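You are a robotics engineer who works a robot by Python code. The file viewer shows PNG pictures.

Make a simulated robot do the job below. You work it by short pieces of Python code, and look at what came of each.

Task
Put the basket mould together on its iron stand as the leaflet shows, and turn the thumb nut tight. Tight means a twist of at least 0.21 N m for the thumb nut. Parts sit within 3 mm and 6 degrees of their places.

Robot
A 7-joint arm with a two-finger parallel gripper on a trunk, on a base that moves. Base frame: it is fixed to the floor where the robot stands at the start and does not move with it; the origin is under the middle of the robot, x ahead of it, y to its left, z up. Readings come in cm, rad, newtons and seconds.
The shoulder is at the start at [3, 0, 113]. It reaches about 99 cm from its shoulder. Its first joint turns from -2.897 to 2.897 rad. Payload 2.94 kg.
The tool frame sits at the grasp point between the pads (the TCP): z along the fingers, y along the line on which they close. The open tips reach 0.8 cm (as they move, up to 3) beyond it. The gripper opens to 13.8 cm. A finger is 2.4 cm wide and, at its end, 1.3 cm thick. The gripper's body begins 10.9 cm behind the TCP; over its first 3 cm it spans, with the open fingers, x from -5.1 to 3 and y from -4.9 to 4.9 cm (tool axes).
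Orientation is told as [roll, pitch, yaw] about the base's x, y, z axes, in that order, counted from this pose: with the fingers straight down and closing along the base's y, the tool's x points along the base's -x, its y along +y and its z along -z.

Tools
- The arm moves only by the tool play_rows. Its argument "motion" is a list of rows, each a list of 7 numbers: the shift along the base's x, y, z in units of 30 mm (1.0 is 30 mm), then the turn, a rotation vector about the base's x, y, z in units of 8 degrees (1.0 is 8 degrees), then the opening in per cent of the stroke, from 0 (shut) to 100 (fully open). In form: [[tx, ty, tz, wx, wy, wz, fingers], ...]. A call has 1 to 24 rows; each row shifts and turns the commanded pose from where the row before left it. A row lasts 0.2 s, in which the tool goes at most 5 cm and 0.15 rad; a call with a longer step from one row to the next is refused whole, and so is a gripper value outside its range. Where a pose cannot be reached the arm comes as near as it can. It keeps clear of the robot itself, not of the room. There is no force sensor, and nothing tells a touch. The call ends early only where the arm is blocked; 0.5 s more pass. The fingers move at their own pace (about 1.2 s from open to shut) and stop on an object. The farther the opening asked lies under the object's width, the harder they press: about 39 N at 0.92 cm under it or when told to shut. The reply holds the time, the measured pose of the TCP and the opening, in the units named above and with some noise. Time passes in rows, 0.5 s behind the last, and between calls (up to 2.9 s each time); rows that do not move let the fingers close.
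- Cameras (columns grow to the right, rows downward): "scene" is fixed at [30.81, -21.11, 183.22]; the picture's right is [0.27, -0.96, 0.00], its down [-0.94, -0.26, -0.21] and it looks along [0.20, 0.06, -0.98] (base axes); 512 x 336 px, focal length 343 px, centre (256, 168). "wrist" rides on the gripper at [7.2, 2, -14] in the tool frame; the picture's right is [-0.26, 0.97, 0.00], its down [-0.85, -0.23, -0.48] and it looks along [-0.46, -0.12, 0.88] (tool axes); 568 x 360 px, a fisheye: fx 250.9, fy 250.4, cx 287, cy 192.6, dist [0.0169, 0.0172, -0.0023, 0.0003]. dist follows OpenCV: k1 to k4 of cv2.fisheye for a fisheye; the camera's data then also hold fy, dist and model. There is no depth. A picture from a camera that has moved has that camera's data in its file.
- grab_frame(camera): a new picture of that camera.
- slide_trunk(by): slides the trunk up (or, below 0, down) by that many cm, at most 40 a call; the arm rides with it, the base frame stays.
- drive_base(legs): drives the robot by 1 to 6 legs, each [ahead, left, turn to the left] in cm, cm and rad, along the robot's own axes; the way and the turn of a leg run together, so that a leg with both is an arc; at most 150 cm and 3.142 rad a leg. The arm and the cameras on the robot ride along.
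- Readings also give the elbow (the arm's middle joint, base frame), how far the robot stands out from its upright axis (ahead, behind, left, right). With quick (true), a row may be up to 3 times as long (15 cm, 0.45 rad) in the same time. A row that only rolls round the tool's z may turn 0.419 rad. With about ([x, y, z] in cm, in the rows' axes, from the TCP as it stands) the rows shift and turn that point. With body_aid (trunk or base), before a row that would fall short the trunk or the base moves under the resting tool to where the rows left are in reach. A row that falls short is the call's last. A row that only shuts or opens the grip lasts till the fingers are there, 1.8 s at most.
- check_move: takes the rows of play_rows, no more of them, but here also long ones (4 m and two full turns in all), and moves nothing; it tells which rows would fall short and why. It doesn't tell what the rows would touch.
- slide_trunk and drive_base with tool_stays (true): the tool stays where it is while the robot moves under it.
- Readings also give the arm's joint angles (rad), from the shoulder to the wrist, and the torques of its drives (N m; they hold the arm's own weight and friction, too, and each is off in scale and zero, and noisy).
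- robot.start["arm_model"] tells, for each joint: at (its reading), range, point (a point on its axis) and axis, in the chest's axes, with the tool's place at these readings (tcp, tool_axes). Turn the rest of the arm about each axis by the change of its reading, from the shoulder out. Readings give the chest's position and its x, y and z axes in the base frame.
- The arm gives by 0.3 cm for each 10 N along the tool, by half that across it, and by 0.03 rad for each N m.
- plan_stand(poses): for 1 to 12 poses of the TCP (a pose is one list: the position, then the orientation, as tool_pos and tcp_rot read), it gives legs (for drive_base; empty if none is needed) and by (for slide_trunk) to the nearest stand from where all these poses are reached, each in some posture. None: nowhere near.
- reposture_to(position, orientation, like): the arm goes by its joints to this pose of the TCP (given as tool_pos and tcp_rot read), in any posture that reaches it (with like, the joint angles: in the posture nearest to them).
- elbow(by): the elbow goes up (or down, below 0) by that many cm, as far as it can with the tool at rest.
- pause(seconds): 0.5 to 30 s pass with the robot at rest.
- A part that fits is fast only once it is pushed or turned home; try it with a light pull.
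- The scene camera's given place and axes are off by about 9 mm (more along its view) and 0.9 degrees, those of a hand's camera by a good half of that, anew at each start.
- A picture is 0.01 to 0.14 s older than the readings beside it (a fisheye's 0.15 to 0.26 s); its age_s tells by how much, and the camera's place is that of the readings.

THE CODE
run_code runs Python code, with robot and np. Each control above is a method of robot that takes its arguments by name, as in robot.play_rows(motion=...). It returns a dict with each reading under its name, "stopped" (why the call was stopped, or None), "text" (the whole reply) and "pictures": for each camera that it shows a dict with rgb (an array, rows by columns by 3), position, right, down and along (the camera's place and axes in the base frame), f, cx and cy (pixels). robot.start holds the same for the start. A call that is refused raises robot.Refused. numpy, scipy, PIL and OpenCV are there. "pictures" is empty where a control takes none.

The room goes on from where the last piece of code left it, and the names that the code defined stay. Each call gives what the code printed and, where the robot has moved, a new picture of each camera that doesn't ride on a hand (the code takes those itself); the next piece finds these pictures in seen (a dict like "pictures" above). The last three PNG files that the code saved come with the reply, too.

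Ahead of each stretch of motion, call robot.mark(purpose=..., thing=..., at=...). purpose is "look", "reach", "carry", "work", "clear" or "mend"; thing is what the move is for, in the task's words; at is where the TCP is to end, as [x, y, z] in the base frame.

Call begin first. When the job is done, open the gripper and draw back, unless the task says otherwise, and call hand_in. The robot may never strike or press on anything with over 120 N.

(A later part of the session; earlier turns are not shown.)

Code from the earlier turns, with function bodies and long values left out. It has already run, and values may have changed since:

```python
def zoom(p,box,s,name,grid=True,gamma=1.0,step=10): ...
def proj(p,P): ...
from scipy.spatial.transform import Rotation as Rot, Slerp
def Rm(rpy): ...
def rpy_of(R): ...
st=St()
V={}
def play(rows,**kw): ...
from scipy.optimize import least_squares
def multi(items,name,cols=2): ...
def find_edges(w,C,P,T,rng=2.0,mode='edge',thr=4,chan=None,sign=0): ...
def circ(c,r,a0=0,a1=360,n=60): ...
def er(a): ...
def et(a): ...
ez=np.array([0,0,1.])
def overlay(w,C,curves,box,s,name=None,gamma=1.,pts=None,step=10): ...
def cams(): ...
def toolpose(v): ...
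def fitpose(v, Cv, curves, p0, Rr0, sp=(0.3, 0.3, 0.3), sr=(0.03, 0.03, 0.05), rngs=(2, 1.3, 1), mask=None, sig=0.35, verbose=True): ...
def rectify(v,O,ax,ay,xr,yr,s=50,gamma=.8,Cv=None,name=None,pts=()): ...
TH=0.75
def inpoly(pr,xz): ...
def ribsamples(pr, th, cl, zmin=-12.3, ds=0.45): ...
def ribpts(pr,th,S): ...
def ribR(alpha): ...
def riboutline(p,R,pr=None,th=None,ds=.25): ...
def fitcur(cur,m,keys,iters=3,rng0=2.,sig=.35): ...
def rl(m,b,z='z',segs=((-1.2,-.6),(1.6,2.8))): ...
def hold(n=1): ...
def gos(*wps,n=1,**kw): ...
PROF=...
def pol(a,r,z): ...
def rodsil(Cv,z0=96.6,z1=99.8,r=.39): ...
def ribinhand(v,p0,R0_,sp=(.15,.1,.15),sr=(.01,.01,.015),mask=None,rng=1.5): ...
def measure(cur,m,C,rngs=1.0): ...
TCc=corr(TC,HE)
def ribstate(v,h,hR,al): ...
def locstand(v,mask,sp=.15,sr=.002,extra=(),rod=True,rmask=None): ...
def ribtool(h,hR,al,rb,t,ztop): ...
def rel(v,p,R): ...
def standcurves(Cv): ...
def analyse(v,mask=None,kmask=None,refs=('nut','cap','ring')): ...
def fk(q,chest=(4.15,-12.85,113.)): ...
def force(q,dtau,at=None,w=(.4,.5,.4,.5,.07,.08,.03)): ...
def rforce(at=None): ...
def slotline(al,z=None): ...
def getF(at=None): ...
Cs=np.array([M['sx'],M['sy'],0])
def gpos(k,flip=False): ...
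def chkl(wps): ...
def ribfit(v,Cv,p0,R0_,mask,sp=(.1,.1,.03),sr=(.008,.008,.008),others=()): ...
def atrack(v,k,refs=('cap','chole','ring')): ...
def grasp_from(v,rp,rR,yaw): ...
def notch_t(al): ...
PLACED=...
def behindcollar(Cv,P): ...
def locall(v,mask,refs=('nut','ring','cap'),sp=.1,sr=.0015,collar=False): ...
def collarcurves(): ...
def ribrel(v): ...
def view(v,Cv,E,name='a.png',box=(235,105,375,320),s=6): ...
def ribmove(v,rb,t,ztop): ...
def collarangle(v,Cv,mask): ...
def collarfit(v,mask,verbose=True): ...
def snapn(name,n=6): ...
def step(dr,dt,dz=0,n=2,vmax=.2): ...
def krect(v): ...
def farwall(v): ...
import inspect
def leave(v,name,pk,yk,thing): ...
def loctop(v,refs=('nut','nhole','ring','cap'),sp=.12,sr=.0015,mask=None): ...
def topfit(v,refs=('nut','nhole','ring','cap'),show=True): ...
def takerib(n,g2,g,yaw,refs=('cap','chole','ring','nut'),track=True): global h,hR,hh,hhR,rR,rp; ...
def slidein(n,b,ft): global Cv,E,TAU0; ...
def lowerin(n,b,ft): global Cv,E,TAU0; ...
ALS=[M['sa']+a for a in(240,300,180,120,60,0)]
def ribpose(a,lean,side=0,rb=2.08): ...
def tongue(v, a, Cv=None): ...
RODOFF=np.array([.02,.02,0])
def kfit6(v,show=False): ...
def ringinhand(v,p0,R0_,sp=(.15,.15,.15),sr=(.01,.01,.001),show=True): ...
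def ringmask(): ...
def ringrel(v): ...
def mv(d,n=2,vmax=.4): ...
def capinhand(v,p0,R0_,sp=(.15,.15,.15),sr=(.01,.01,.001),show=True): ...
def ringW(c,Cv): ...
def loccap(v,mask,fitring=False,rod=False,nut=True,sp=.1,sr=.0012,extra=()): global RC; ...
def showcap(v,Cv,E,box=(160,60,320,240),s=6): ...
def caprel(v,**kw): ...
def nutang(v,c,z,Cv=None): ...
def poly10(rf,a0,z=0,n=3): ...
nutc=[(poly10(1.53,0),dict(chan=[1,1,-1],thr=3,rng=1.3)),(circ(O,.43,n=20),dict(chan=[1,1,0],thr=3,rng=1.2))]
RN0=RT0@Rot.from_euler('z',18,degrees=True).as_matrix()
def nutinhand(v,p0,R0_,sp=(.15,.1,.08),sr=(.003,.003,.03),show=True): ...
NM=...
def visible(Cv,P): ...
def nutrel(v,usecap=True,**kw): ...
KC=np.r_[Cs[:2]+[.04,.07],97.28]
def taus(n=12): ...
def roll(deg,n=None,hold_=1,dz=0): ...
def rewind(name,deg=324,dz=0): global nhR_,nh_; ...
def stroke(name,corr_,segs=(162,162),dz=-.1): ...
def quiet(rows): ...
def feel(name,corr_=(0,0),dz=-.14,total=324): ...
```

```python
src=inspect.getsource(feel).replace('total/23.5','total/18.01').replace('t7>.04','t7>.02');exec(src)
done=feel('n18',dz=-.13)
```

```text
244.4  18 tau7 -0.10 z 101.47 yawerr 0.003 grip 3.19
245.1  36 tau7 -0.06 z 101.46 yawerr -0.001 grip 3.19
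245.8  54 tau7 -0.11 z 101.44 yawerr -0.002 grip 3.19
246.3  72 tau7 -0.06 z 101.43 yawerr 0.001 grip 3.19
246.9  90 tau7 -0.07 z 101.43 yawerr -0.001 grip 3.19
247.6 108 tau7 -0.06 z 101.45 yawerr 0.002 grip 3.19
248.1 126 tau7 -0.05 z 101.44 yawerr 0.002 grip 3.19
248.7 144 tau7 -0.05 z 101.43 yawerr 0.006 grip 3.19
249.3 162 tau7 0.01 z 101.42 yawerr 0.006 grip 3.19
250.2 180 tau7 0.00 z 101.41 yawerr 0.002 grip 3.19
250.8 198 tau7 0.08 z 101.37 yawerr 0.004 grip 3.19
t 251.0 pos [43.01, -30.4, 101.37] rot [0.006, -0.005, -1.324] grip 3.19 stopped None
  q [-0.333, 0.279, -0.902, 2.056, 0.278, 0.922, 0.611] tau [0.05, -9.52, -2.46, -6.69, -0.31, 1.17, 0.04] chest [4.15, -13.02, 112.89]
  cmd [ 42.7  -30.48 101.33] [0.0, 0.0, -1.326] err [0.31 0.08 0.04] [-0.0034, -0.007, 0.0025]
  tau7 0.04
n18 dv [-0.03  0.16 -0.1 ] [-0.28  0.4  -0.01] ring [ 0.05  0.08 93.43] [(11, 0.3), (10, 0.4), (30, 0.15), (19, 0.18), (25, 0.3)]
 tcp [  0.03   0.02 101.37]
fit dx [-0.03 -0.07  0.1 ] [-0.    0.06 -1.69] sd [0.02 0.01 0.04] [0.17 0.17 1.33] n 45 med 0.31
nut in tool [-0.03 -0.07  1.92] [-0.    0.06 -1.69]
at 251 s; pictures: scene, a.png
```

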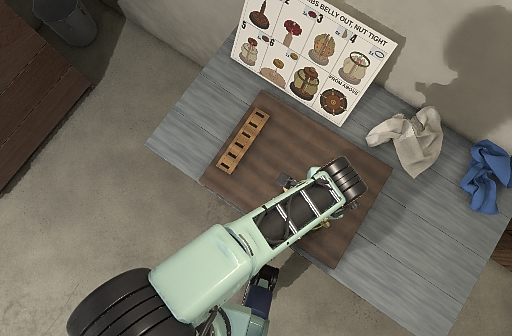

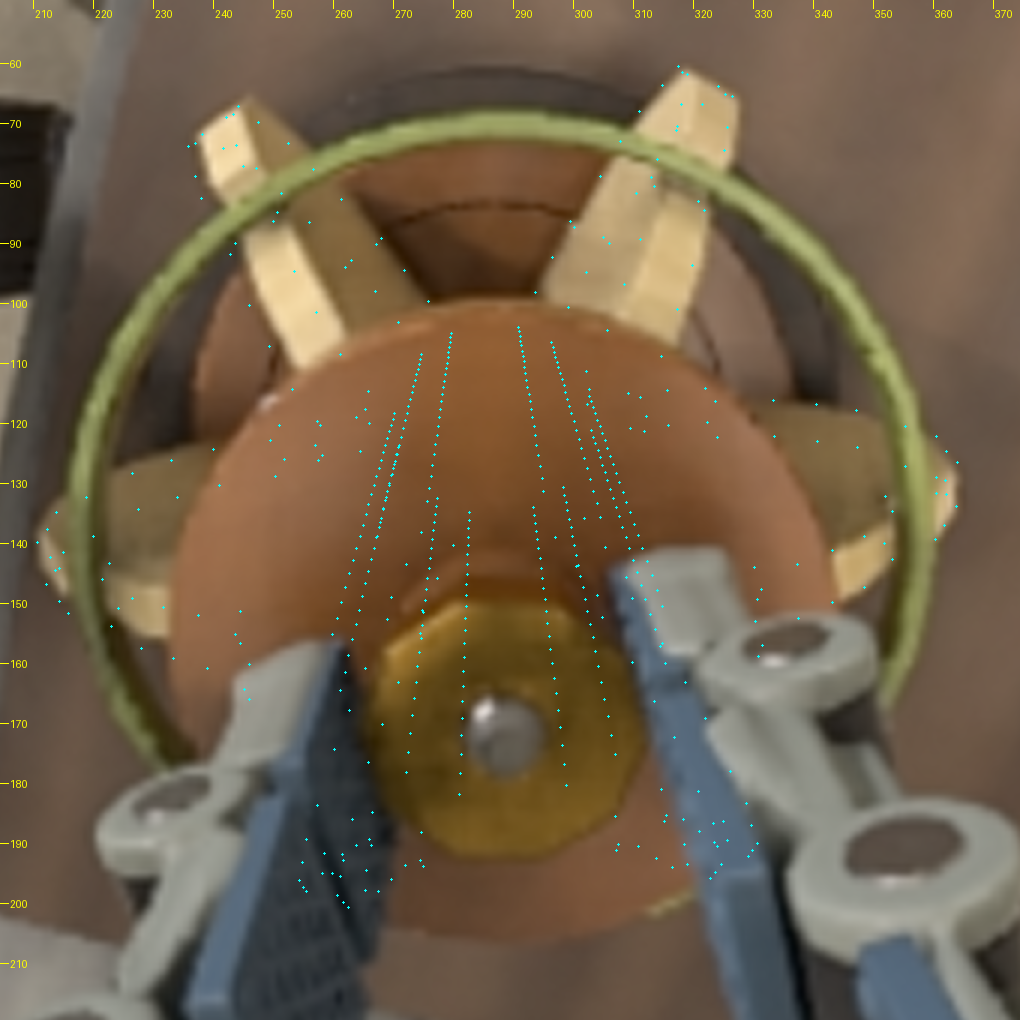

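```python
def ribtwist(v,show=None):
    Cv=cams()[v];out=[];curves=[];EE=[]
    for i,a in enumerate(ALS):
        d=Cv['position']-Cs;ac=np.degrees(np.arctan2(d[1],d[0]));da=(a-ac+180)%360-180
        if abs(da)>75: continue
        p0,R0_=ribpose(a,0)
        cl=R0_.T@(Cv['position']-p0);S=ribsamples(PROF,TH,cl,ds=.2);P,T=ribpts(PROF,TH,S)
        W=P@R0_.T+p0
        def cross(z):
            f=(Cv['position'][2]-z)/(Cv['position'][2]-W[:,2]);return np.linalg.norm((Cv['position']+(W-Cv['position'])*f[:,None]-KC)[:,:2],axis=1)
        ok=(cross(96.2)>4.6)&(cross(97.3)>4.5)&((np.abs(cross(92.9)-6.35)>.6)|(W[:,2]>93.6))&(W[:,2]>85)
        P,T=P[ok],T[ok];x=np.zeros(4)
        def pose(x):
            F=ribR(a);Rl=Rot.from_rotvec(np.radians([-x[0],x[1],x[2]])).as_matrix()
            piv=Cs+3.3*er(a)+x[3]*et(a)+83.5*ez
            return piv+F@Rl@F.T@(p0-piv+x[3]*et(a)),F@Rl
        for rg in(4.5,2.5,1.5):
            p,R=pose(x);k_,e,n=find_edges(V[v],Cv,P@R.T+p,T@R.T,chan=[.3,1,-.6],thr=4,rng=rg)
            def rs(x):
                p,R=pose(x);r=((proj(Cv,P[k_]@R.T+p)-e[k_])*n[k_]).sum(1)/.35/max(1,rg/1.5);return np.r_[x/[2,.5,1.,.03],np.sign(r)*np.sqrt(np.log1p(r**2))]
            s=least_squares(rs,x);x=s.x
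        p,R=pose(x);curves.append(riboutline(p,R,ds=.5));EE.append(e[k_])
        f=lambda q:float((p+R@q-Cs)@et(a))
        print(v,'rib',i+1,'side %.2f lean %.2f yaw %.2f'%tuple(x[:3]),'t top %.2f neck %.2f belly %.2f'%(f([.7,0,0]),f([4,0,-4]),f([5.9,0,-8])),'n',k_.sum(),'med %.2f'%(np.median(np.abs(s.fun[4:]))*.35))
    if show: overlay(V[v],Cv,curves,(215,50,355,130),9,show,gamma=.8,pts=np.concatenate(EE))
for v in('n4','n16','n17'): ribtwist(v)
ribtwist('n18','a.png')
```

```text
n4 rib 1 side 0.21 lean 0.26 yaw 0.50 t top 0.05 neck 0.06 belly 0.07 n 35 med 0.06
n4 rib 2 side 0.09 lean -1.04 yaw -0.01 t top 0.03 neck 0.02 belly 0.01 n 44 med 0.12
n4 rib 6 side -0.13 lean -0.77 yaw -0.48 t top -0.03 neck -0.05 belly -0.05 n 27 med 0.09
n16 rib 2 side 0.04 lean -0.01 yaw 0.04 t top 0.03 neck 0.03 belly 0.03 n 45 med 0.20
n16 rib 6 side 0.04 lean -0.30 yaw -0.53 t top 0.02 neck -0.01 belly -0.03 n 30 med 0.09
n17 rib 1 side 0.18 lean 0.12 yaw 0.58 t top 0.05 neck 0.07 belly 0.08 n 34 med 0.10
n17 rib 2 side 0.20 lean -0.56 yaw 0.24 t top 0.04 neck 0.04 belly 0.04 n 42 med 0.06
n18 rib 4 side -0.63 lean 0.53 yaw -2.05 t top -0.16 neck -0.23 belly -0.25 n 37 med 0.07
n18 rib 5 side -0.42 lean 0.09 yaw -0.97 t top -0.09 neck -0.12 belly -0.12 n 39 med 0.10
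at 251 s; pictures: a.png
```

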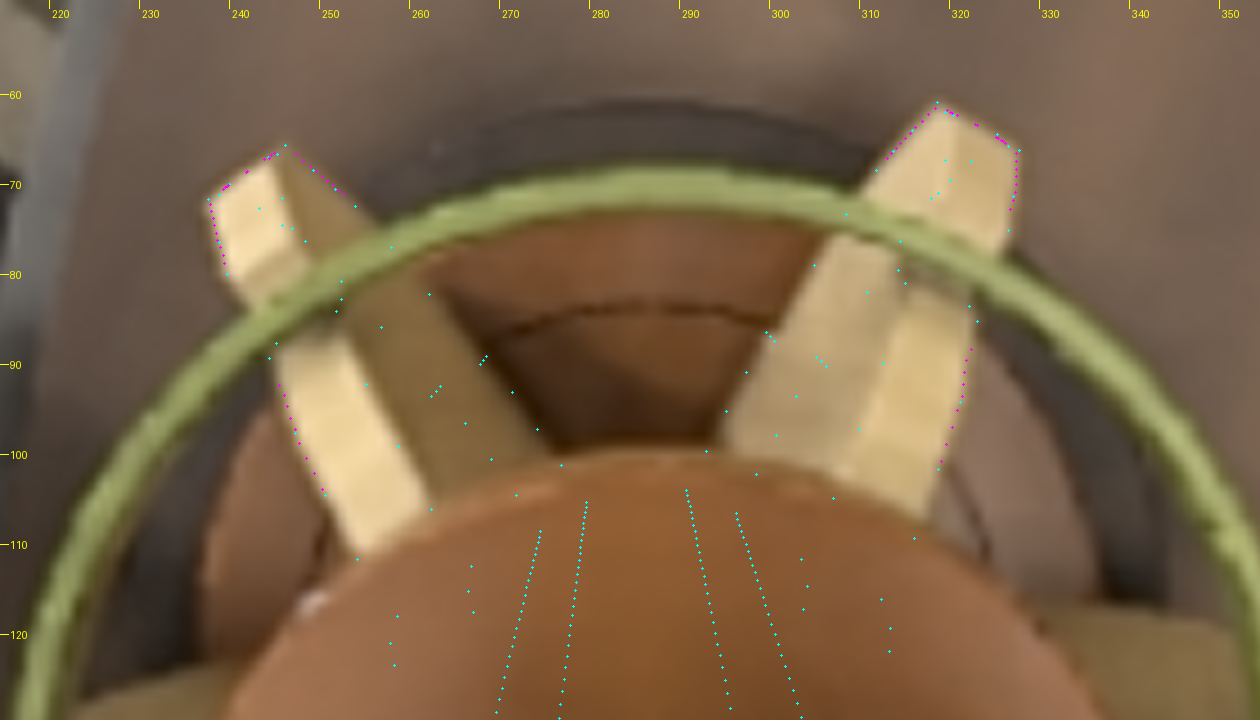

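```python
for v in('c9','n9','n10','n14'): ribtwist(v)
print(V['n18']['tr'],rpy_of(V['n18']['cR']))
sc=seen['scene']['rgb'];print(sc.shape)
```

```text
c9 rib 1 side 0.03 lean -0.15 yaw -0.36 t top 0.00 neck -0.02 belly -0.03 n 31 med 0.10
c9 rib 3 side 0.23 lean 0.48 yaw -0.75 t top 0.03 neck -0.03 belly -0.07 n 47 med 0.17
c9 rib 4 side 0.18 lean 0.33 yaw -0.56 t top 0.05 neck 0.00 belly -0.03 n 35 med 0.07
n9 rib 1 side -0.29 lean -0.13 yaw -2.22 t top -0.07 neck -0.18 belly -0.23 n 34 med 0.11
n9 rib 3 side -0.34 lean 0.19 yaw -2.64 t top -0.09 neck -0.22 belly -0.28 n 44 med 0.08
n9 rib 4 side -0.23 lean 0.05 yaw -2.23 t top -0.06 neck -0.17 belly -0.23 n 28 med 0.09
n10 rib 2 side -0.06 lean -0.29 yaw -1.53 t top -0.01 neck -0.10 belly -0.14 n 37 med 0.06
n10 rib 6 side -0.03 lean -0.09 yaw -2.07 t top -0.02 neck -0.13 belly -0.20 n 43 med 0.17
n14 rib 2 side -0.08 lean -0.08 yaw 0.35 t top 0.00 neck 0.03 belly 0.04 n 45 med 0.13
n14 rib 6 side 0.06 lean -0.26 yaw -0.70 t top 0.03 neck -0.02 belly -0.04 n 30 med 0.11
[ 0.01 -0.01 -1.32] [ 0.    0.   -1.33]
(336, 512, 3)
at 251 s; pictures: none, as the robot has not moved
```

```python
hist=[]
for i in range(8):
    r=quiet([[0,0,0,0,0,-14/8,0]]);done+=14
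    t7=r['joint torques'][6];e=Rot.from_matrix(Rm(r['tcp_rot'])@st.R.T).as_rotvec()[2];hist.append(t7)
    print('%.1f %3.0f tau7 %.2f z %.2f yawerr %.3f grip %.2f'%(r['time_s'],done,t7,r['tool_pos'][2],e,r['gripper_width']),r['joint torques'])
    if t7>=.2 or r['stopped']: break
    if i>=3 and t7<hist[i-3]+.01: print('no rise');break
play(hold(1));print('  tau7',st.last['joint torques'][6])
snapn('n19')
Cv,E=loccap('n19',NM,nut=False,extra=[(circ(KC,4.19,n=60),dict(chan=[1,0,-.6],thr=3,rng=1.3))])
nutinhand('n19',np.array([0,0,1.85]),RN0,sp=(.1,.1,.06),sr=(.003,.003,.1),show=False)
ribtwist('n19')
overlay(V['n19'],Cv,[riboutline(p_,R_,ds=.6) for p_,R_ in PLACED],(205,50,375,220),6,'a.png',gamma=.8);
```

```text
251.6 212 tau7 0.22 z 101.37 yawerr 0.011 grip 3.19 [0.69, -8.93, -2.49, -7.06, -0.05, 1.35, 0.22]
t 251.9 pos [43.0, -30.39, 101.37] rot [0.005, 0.0, -1.563] grip 3.19 stopped None
  q [-0.367, 0.293, -0.946, 2.056, 0.302, 0.927, 0.827] tau [0.19, -9.33, -2.52, -6.93, -0.06, 1.15, 0.12] chest [4.15, -13.02, 112.88]
  cmd [ 42.7  -30.48 101.33] [0.0, 0.0, -1.571] err [0.3  0.09 0.04] [0.0, -0.005, 0.0078]
  tau7 0.12
n19 dv [ 0.    0.13 -0.03] [-0.33  0.99 -0.02] ring [ 0.05  0.08 93.43] [(5, 0.18), (14, 0.48), (30, 0.21), (20, 0.09), (27, 0.3)]
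fit dx [-0.06 -0.04  0.1 ] [-0.02  0.04 -0.27] sd [0.02 0.01 0.04] [0.17 0.17 1.42] n 46 med 0.31
nut in tool [-0.06 -0.04  1.95] [-0.02  0.04 -0.27]
n19 rib 4 side -0.90 lean 0.76 yaw -1.85 t top -0.22 neck -0.26 belly -0.26 n 35 med 0.15
n19 rib 5 side -0.60 lean -0.07 yaw -0.80 t top -0.13 neck -0.14 belly -0.12 n 42 med 0.07
n19 rib 6 side -0.49 lean -0.59 yaw -0.25 t top -0.12 neck -0.10 belly -0.07 n 27 med 0.10
at 252 s; pictures: scene, a.png
```

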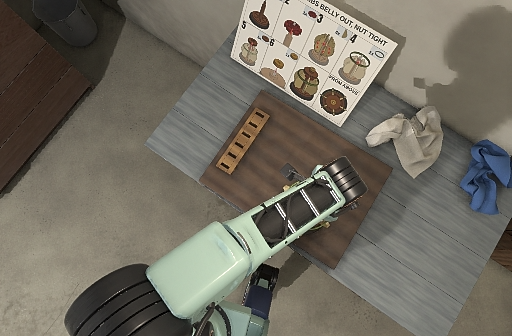

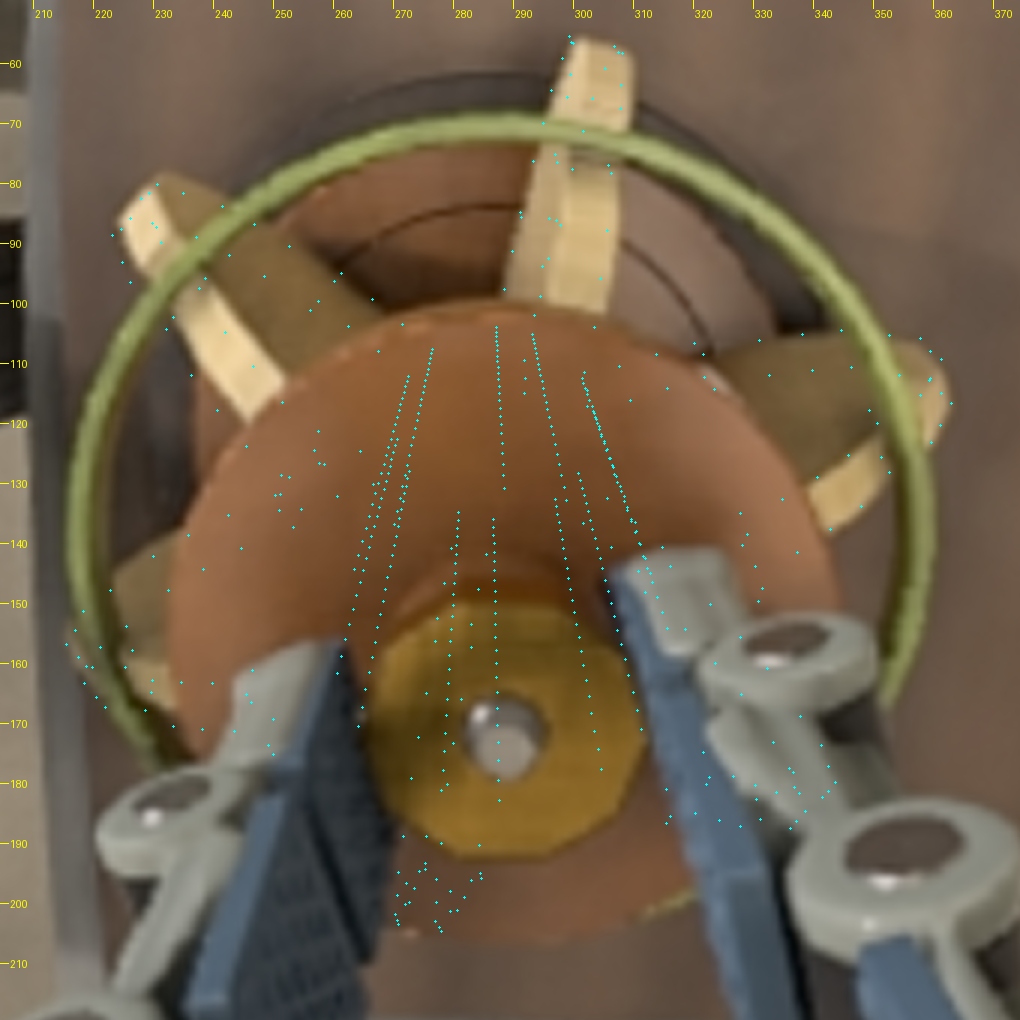

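```python
r=quiet([[0,0,0,0,0,-10/8,0]]);done+=10
e=Rot.from_matrix(Rm(r['tcp_rot'])@st.R.T).as_rotvec()[2];print(r['joint torques'],e,r['gripper_width'])
play(hold(1));print('  tau7',st.last['joint torques'][6])
snapn('n20')
Cv,E=loccap('n20',NM,nut=False,extra=[(circ(KC,4.19,n=60),dict(chan=[1,0,-.6],thr=3,rng=1.3))])
nutinhand('n20',np.array([0,0,1.85]),RN0,sp=(.1,.1,.06),sr=(.003,.003,.1),show=False)
ribtwist('n20')
overlay(V['n20'],Cv,[riboutline(p_,R_,ds=.6) for p_,R_ in PLACED],(205,50,375,220),6,'a.png',gamma=.8);
```

```text
[0.45, -8.95, -3.16, -8.23, -0.24, 0.54, 0.09] 0.007325721455708152 3.14
t 252.7 pos [42.89, -30.21, 101.34] rot [0.007, 0.001, -1.738] grip 3.14 stopped None
  q [-0.398, 0.304, -0.979, 2.058, 0.319, 0.93, 0.99] tau [0.93, -9.04, -3.01, -8.52, -0.31, 0.39, 0.05] chest [4.13, -12.99, 112.88]
  cmd [ 42.7  -30.48 101.33] [0.0, 0.0, -1.745] err [0.19 0.27 0.01] [-0.0002, -0.0071, 0.0073]
  tau7 0.05
n20 dv [ 0.01  0.14 -0.1 ] [-0.3   0.86 -0.04] ring [ 0.05  0.08 93.43] [(3, 0.23), (15, 0.45), (30, 0.3), (20, 0.14), (28, 0.44)]
fit dx [-0.21 -0.04  0.07] [-0.02  0.03 -6.01] sd [0.02 0.01 0.04] [0.17 0.17 1.42] n 48 med 0.3
nut in tool [-0.21 -0.04  1.92] [-0.02  0.03 -6.01]
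n20 rib 4 side -0.89 lean 0.36 yaw -1.58 t top -0.21 neck -0.24 belly -0.23 n 33 med 0.05
n20 rib 5 side -0.71 lean -0.27 yaw -0.61 t top -0.16 neck -0.15 belly -0.12 n 43 med 0.11
n20 rib 6 side -0.40 lean -0.54 yaw -0.68 t top -0.09 neck -0.11 belly -0.10 n 29 med 0.09
at 253 s; pictures: scene, a.png
```

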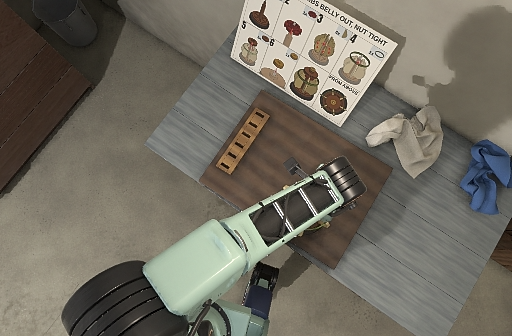

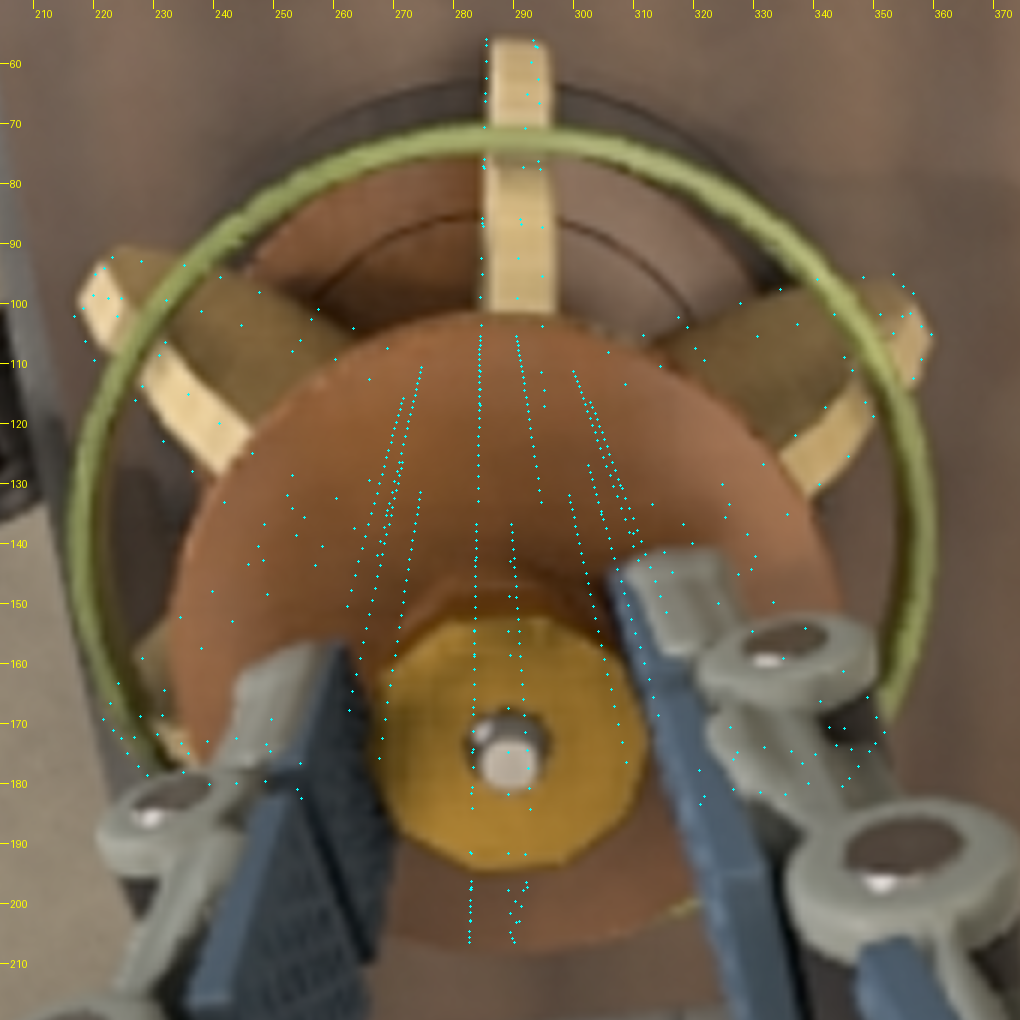

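```python
multi([zoom(V[v],(235,130,345,230),6,None,gamma=.7) for v in('n16','n18','n19','n20')],'a.png',2)
multi([zoom(V[v],(190,130,400,330),4,None,gamma=.7,step=20) for v in('n3','n20')],'b.png',2)
```

```text
at 253 s; pictures: a.png, b.png
```

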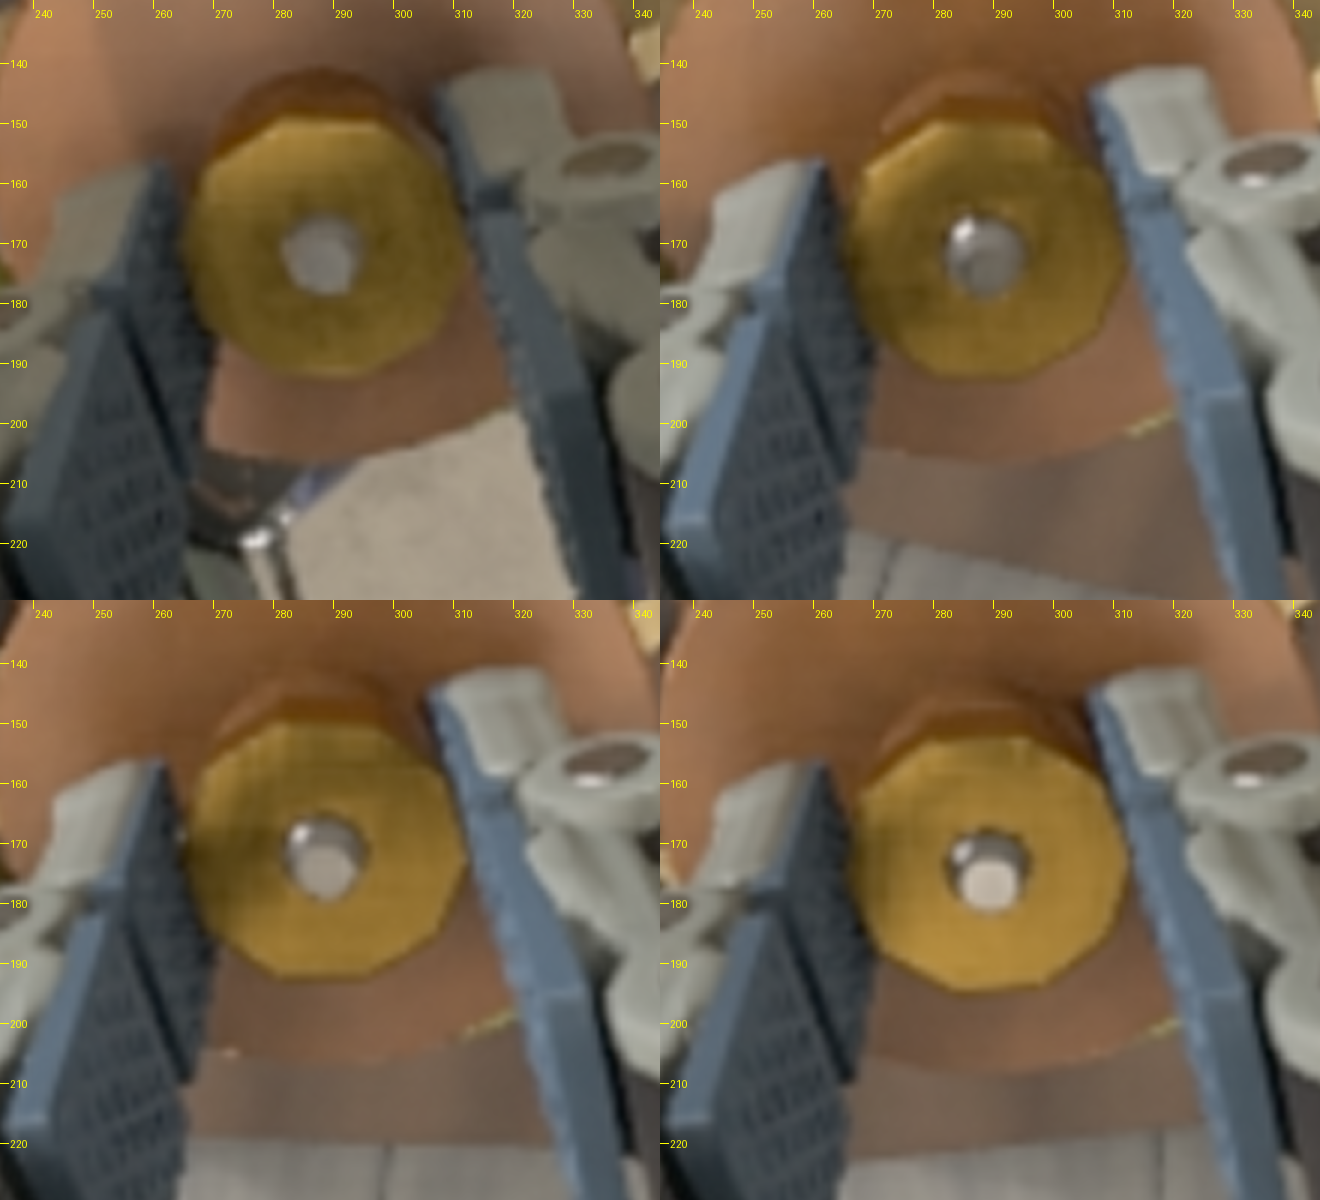

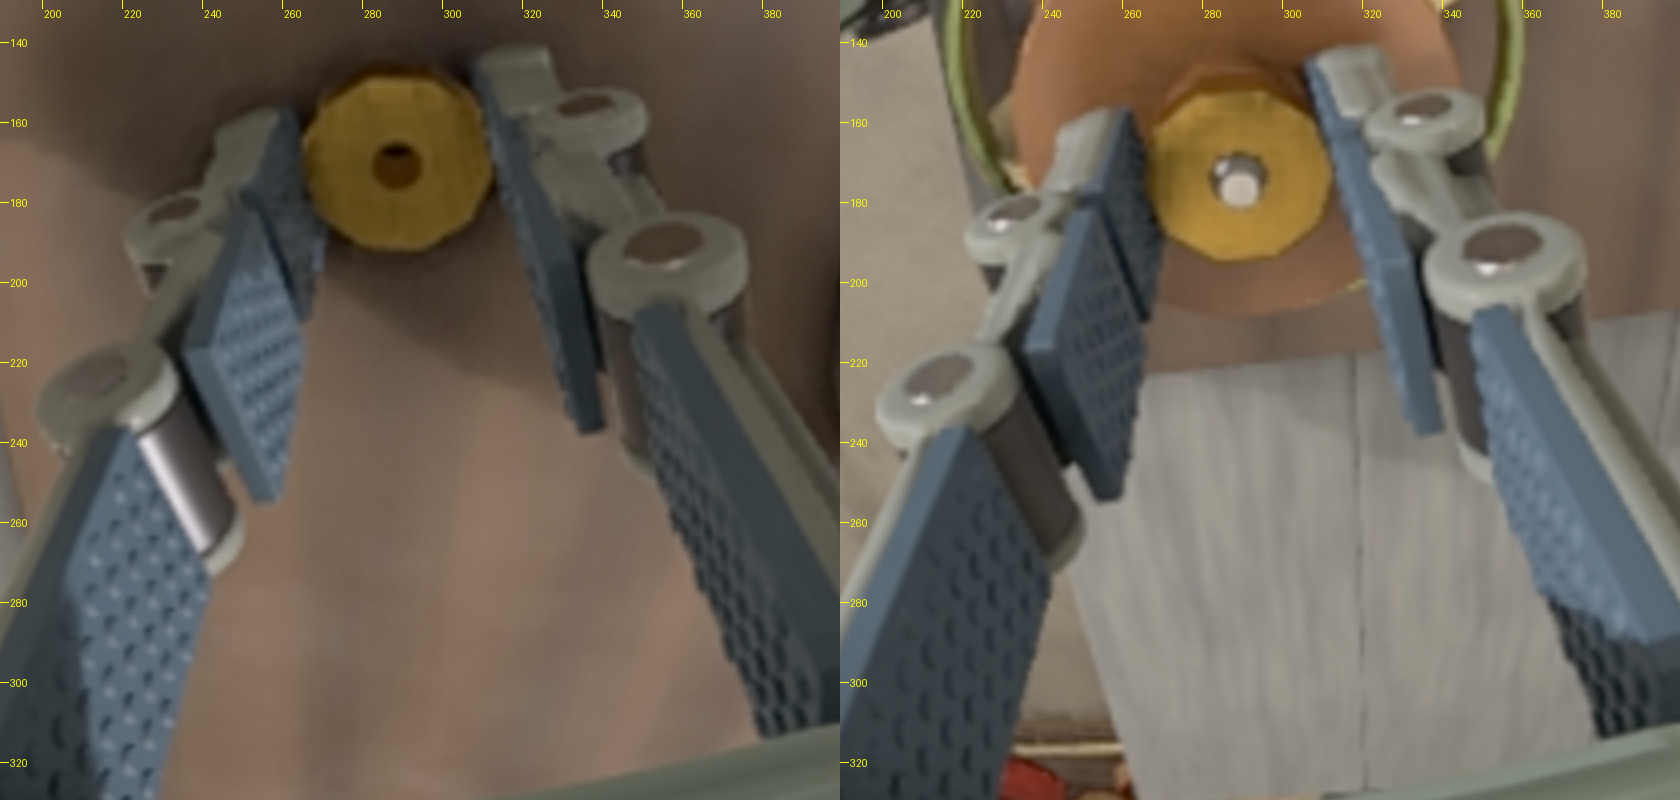

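```python
robot.mark(purpose='mend',thing='thumb nut',at=(st.p-.7*ez).tolist())
play([[0,0,0,0,0,0,31],[0,0,-.35/3,0,0,3.5/8,31],[0,0,-.35/3,0,0,3.5/8,31]]+[[0,0,0,0,0,0,31]]*3)
snapn('n21')
Cv,E=loccap('n21',NM,nut=False,extra=[(circ(KC,4.19,n=60),dict(chan=[1,0,-.6],thr=3,rng=1.3))])
p,R=toolpose('n21');pred=R.T@(Cs+RODOFF+99.62*ez-p);print(p-Cs,pred)
nh_,nhR_=nutinhand('n21',pred,RN0,sp=(.1,.1,.06),sr=(.003,.003,.1));ribtwist('n21')
```

```text
t 254.5 pos [42.67, -30.26, 100.78] rot [0.004, 0.001, -1.624] grip 4.27 stopped None
  q [-0.363, 0.307, -0.942, 2.066, 0.319, 0.911, 0.873] tau [-0.19, -9.02, -2.01, -8.03, 0.03, 0.04, -0.08] chest [4.1, -13.0, 112.89]
  cmd [ 42.7  -30.48 100.63] [0.0, 0.0, -1.623] err [-0.03  0.22  0.15] [0.0008, -0.004, -0.0008]
n21 dv [ 0.05  0.09 -0.06] [-0.2   0.41  0.03] ring [ 0.05  0.08 93.43] [(5, 0.3), (14, 0.35), (29, 0.31), (18, 0.11), (28, 0.22)]
[ -0.08   0.09 100.71] [-0.06  0.1   1.09]
fit dx [-0.03 -0.02  0.08] [-0.01  0.03 -2.14] sd [0.02 0.01 0.04] [0.17 0.17 1.32] n 46 med 0.32
nut in tool [-0.09  0.08  1.17] [-0.01  0.03 -2.14]
n21 rib 4 side -0.81 lean 0.44 yaw -1.52 t top -0.20 neck -0.23 belly -0.22 n 34 med 0.07
n21 rib 5 side -0.67 lean -0.19 yaw -0.57 t top -0.14 neck -0.13 belly -0.10 n 43 med 0.13
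n21 rib 6 side -0.53 lean -0.64 yaw -0.49 t top -0.12 neck -0.11 belly -0.09 n 29 med 0.13
at 255 s; pictures: scene, a.png
```

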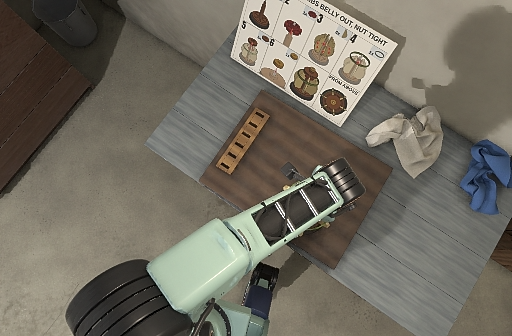

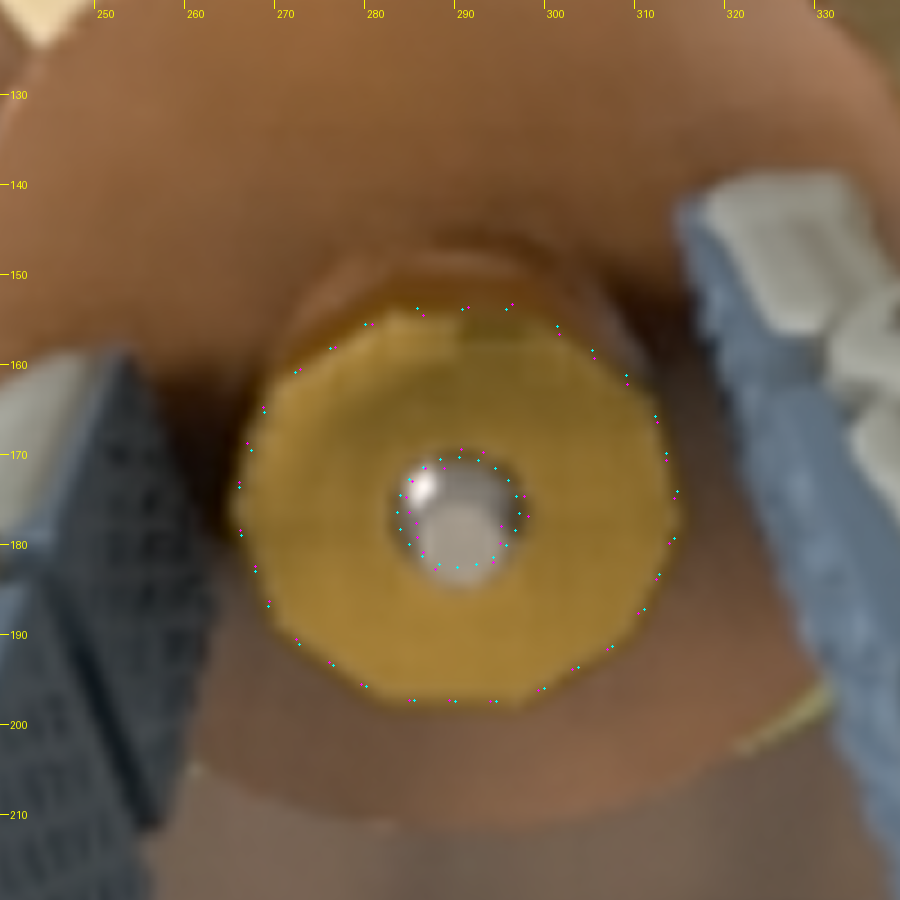

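```python
robot.mark(purpose='work',thing='thumb nut',at=st.p.tolist())
d=st.R@np.array([-.06,.05,0])
r=quiet([[d[0]/3,d[1]/3,0,0,0,1.5/8,31],[0,0,0,0,0,0,0]]);print(r['joint torques'],r['gripper_width'])
for i in range(4):
    r=quiet([[0,0,0,0,0,-4/8,0]])
    t7=r['joint torques'][6];e=Rot.from_matrix(Rm(r['tcp_rot'])@st.R.T).as_rotvec()[2]
    print('%.1f yaw %.1f tau7 %.2f z %.2f yawerr %.3f grip %.2f'%(r['time_s'],np.degrees(r['tcp_rot'][2]),t7,r['tool_pos'][2],e,r['gripper_width']),r['joint torques'])
    if t7>=.22 or r['stopped']: break
play(hold(1));print('  tau7',st.last['joint torques'][6])
snapn('n22')
Cv,E=loccap('n22',NM,nut=False,extra=[(circ(KC,4.19,n=60),dict(chan=[1,0,-.6],thr=3,rng=1.3))])
nutinhand('n22',np.array([0,0,1.15]),RN0,sp=(.1,.1,.06),sr=(.003,.003,.1));ribtwist('n22')
```

```text
[0.51, -8.72, -1.91, -8.1, 0.04, 0.27, -0.1] 3.19
256.1 yaw -94.7 tau7 0.22 z 100.69 yawerr 0.014 grip 3.19 [-0.13, -9.53, -2.95, -8.85, 0.2, 0.15, 0.22]
t 256.8 pos [42.9, -30.26, 100.69] rot [0.005, -0.001, -1.661] grip 3.19 stopped None
  q [-0.37, 0.311, -0.949, 2.063, 0.323, 0.913, 0.911] tau [0.48, -10.56, -2.39, -8.95, 0.32, 0.04, 0.01] chest [4.11, -13.01, 112.88]
  cmd [ 42.74 -30.55 100.63] [0.0, 0.0, -1.667] err [0.16 0.29 0.06] [-0.0015, -0.0049, 0.0058]
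  tau7 0.01
n22 dv [ 0.06  0.13 -0.01] [-0.26  0.8   0.02] ring [ 0.05  0.08 93.43] [(3, 0.43), (14, 0.46), (29, 0.28), (19, 0.12), (25, 0.31)]
fit dx [-0.17 -0.04  0.07] [-0.03  0.03 -3.  ] sd [0.02 0.01 0.04] [0.17 0.17 1.3 ] n 46 med 0.3
nut in tool [-0.17 -0.04  1.22] [-0.03  0.03 -3.  ]
n22 rib 4 side -0.91 lean 0.50 yaw -1.65 t top -0.21 neck -0.24 belly -0.24 n 33 med 0.10
n22 rib 5 side -0.58 lean -0.01 yaw -0.80 t top -0.13 neck -0.13 belly -0.12 n 43 med 0.08
n22 rib 6 side -0.42 lean -0.46 yaw -0.78 t top -0.09 neck -0.11 belly -0.11 n 28 med 0.05
at 257 s; pictures: scene, a.png
```

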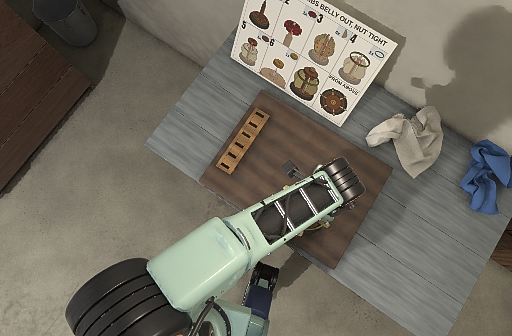

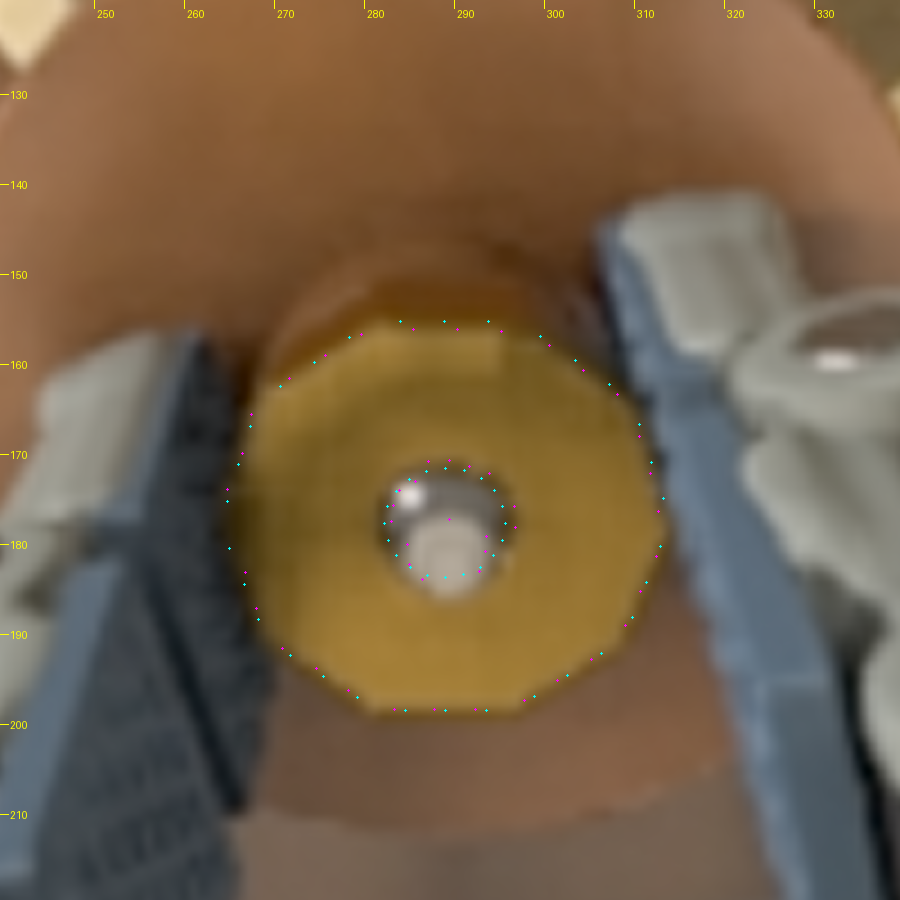

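```python
def nutabs(v):
    Cv=cams()[v];c=np.r_[Cs[:2]+[-.03,.06],99.62];best=[]
    # long edges of the top face on the side away from the camera and the fingers
    R0_=Rot.from_euler('z',np.degrees(V[v]['tr'][2])+90,degrees=True).as_matrix()
    P=[];T=[]
    for k_ in (2,3,7,8,1,4,6,9):
        a=36*k_
        for s in np.linspace(-.38,.38,9): P.append(1.54*er(a)+s*et(a));T.append(et(a))
    P,T=np.array(P),np.array(T)
    p,R,E=fitpose(v,Cv,[((P,T),dict(chan=[.3,1,-1],thr=2,rng=1.3))],c,R0_,sp=(.1,.1,.1),sr=(.002,.002,.2),rngs=(3,2,1.4,1,1),verbose=False)
    return round(float(np.degrees(Rot.from_matrix(R).as_rotvec()[2])-90),1),len(E)
for v in('n18','n19','n20','n21','n22'): print(v,'tool %.1f'%np.degrees(V[v]['tr'][2]),nutabs(v))
multi([rectify(v,np.r_[Cs[:2],99.62],np.array([1.,0,0]),np.array([0,1.,0]),(-2.2,2.2),(-2.2,2.2),100,gamma=.7) for v in('n19','n20','n21','n22')],'a.png',4)
```

```text
n18 tool -75.9 (-74.7, 71)
n19 tool -89.6 (-89.4, 72)
n20 tool -99.6 (-91.7, 72)
n21 tool -93.0 (-91.7, 70)
n22 tool -95.2 (-93.5, 72)
at 257 s; pictures: a.png
```

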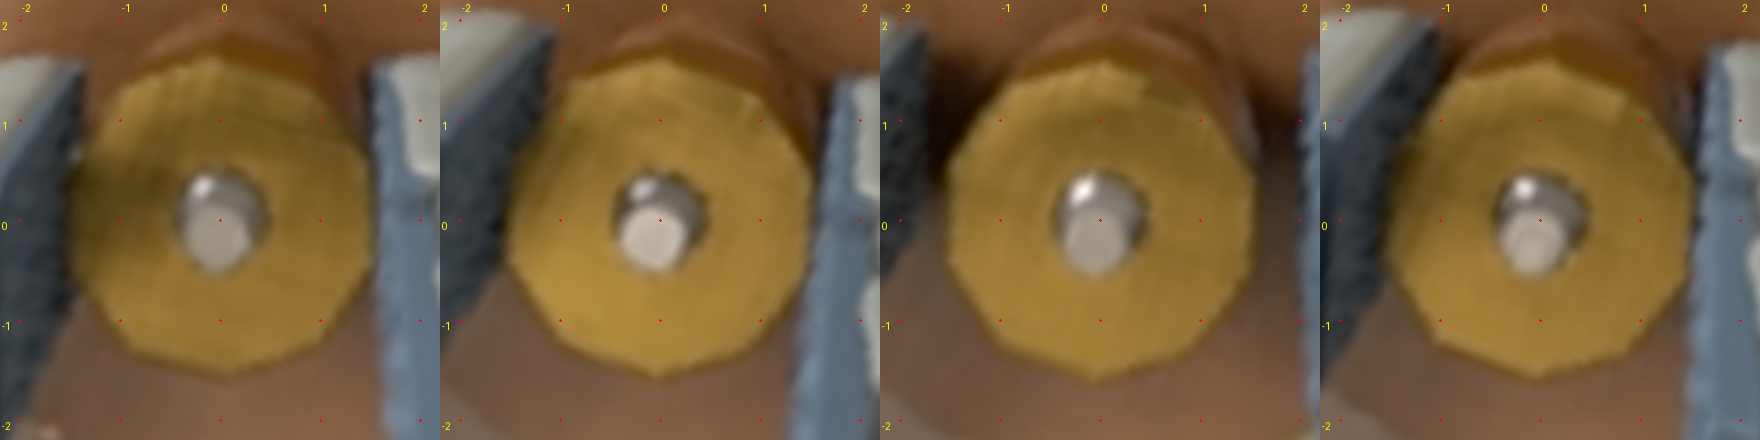

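```python
r=quiet([[0,0,0,0,0,-5/8,0]])
t7=r['joint torques'][6];e=Rot.from_matrix(Rm(r['tcp_rot'])@st.R.T).as_rotvec()[2]
print('%.1f yaw %.1f tau7 %.2f z %.2f yawerr %.3f grip %.2f'%(r['time_s'],np.degrees(r['tcp_rot'][2]),t7,r['tool_pos'][2],e,r['gripper_width']),r['joint torques'])
play(hold(1));print('  tau7',st.last['joint torques'][6])
snapn('n23')
Cv,E=loccap('n23',NM,nut=False,extra=[(circ(KC,4.19,n=60),dict(chan=[1,0,-.6],thr=3,rng=1.3))])
print('tool %.1f'%np.degrees(V['n23']['tr'][2]),nutabs('n23'));ribtwist('n23')
zoom(V['n23'],(205,50,375,220),6,'a.png',gamma=.8);
```

```text
257.3 yaw -100.2 tau7 0.09 z 100.71 yawerr 0.006 grip 3.10 [0.04, -10.11, -3.47, -9.01, -0.11, 0.54, 0.09]
t 257.6 pos [42.91, -30.25, 100.71] rot [0.006, 0.001, -1.751] grip 3.1 stopped None
  q [-0.384, 0.316, -0.967, 2.063, 0.332, 0.916, 0.99] tau [0.85, -9.96, -3.12, -9.01, -0.25, 0.63, 0.09] chest [4.15, -13.01, 112.88]
  cmd [ 42.74 -30.55 100.63] [0.0, 0.0, -1.754] err [0.17 0.3  0.08] [-0.0001, -0.0061, 0.0031]
  tau7 0.09
n23 dv [ 0.01  0.14 -0.08] [-0.24  0.85 -0.04] ring [ 0.05  0.08 93.43] [(3, 0.37), (14, 0.47), (30, 0.35), (19, 0.1), (26, 0.39)]
tool -100.3 (-94.6, 71)
n23 rib 4 side -0.95 lean 0.44 yaw -1.56 t top -0.23 neck -0.25 belly -0.23 n 32 med 0.07
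n23 rib 5 side -0.57 lean 0.13 yaw -0.41 t top -0.14 neck -0.12 belly -0.09 n 60 med 0.20
n23 rib 6 side -0.50 lean -0.41 yaw -0.62 t top -0.12 neck -0.12 belly -0.10 n 29 med 0.09
at 258 s; pictures: scene, a.png
```

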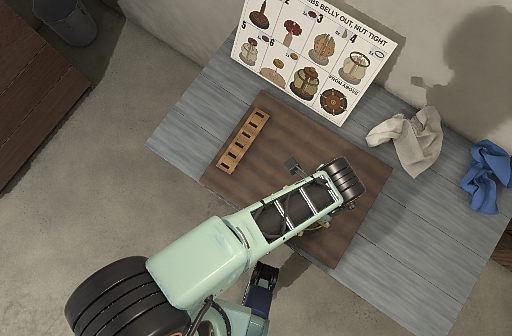

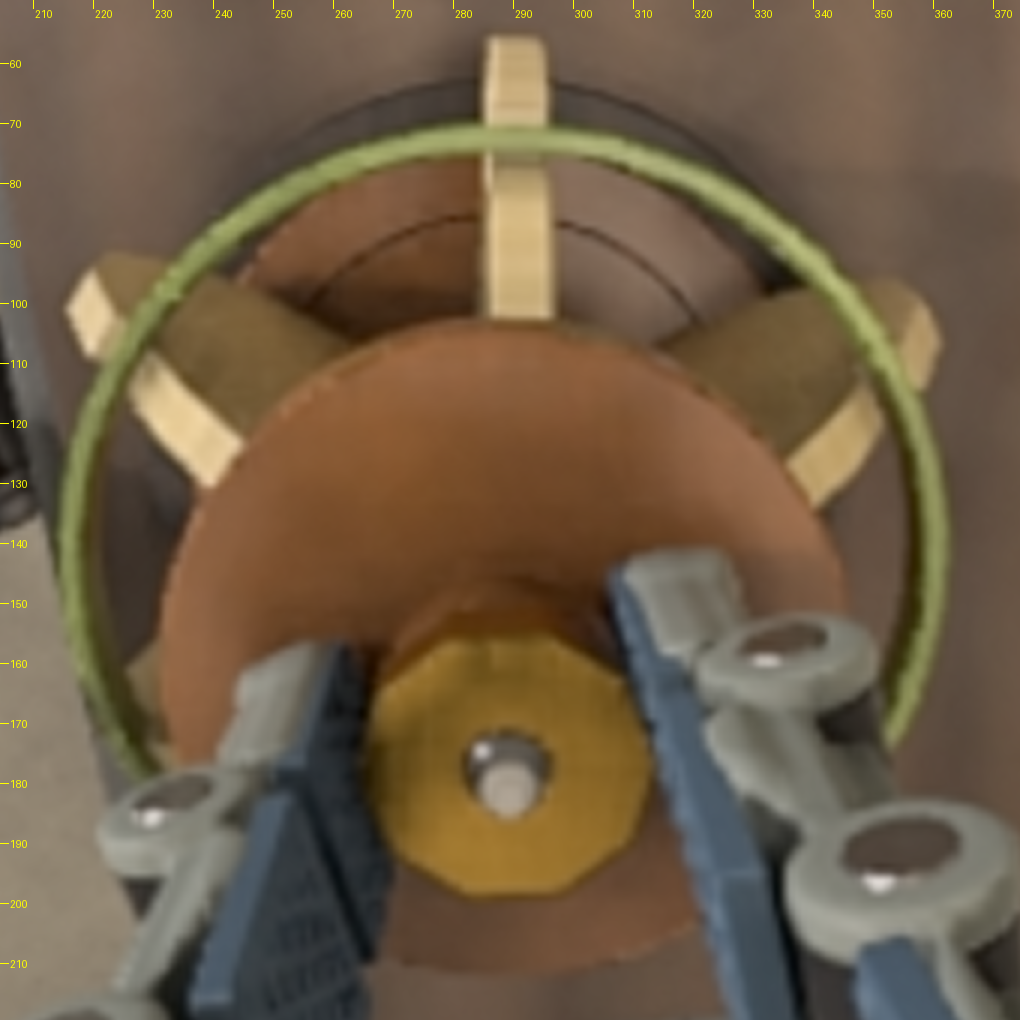

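```python
pe=Cs+np.array([-3.8,-6.5,110])
robot.mark(purpose='clear',thing='thumb nut',at=pe.tolist())
play([[0,0,0,0,0,0,40]])
gos((st.p+5*ez,None,55),(pe,None,100),vmax=3,n=3)
snapn('e1');zoom(V['e1'],(0,0,568,360),2.5,'w.png',step=20);
```

```text
t 259.0 pos [42.85, -30.3, 100.73] rot [0.005, 0.002, -1.758] grip 5.49 stopped None
  q [-0.384, 0.318, -0.969, 2.063, 0.333, 0.918, 0.995] tau [0.16, -8.89, -1.88, -8.0, 0.08, -0.03, -0.16] chest [4.1, -13.0, 112.89]
  cmd [ 42.74 -30.55 100.63] [0.0, 0.0, -1.754] err [0.11 0.25 0.1 ] [0.001, -0.0053, -0.0039]
t 260.9 pos [39.1, -36.33, 110.2] rot [0.005, 0.002, -1.757] grip 13.77 stopped None
  q [-0.377, 0.162, -1.115, 1.913, 0.164, 1.157, 0.963] tau [-0.51, -6.03, -1.14, -9.22, -0.02, 0.01, -0.08] chest [4.1, -13.0, 112.9]
  cmd [ 39.06 -36.81 110.  ] [0.0, 0.0, -1.754] err [0.04 0.48 0.2 ] [0.001, -0.0053, -0.0029]
at 261 s; pictures: scene, w.png
```

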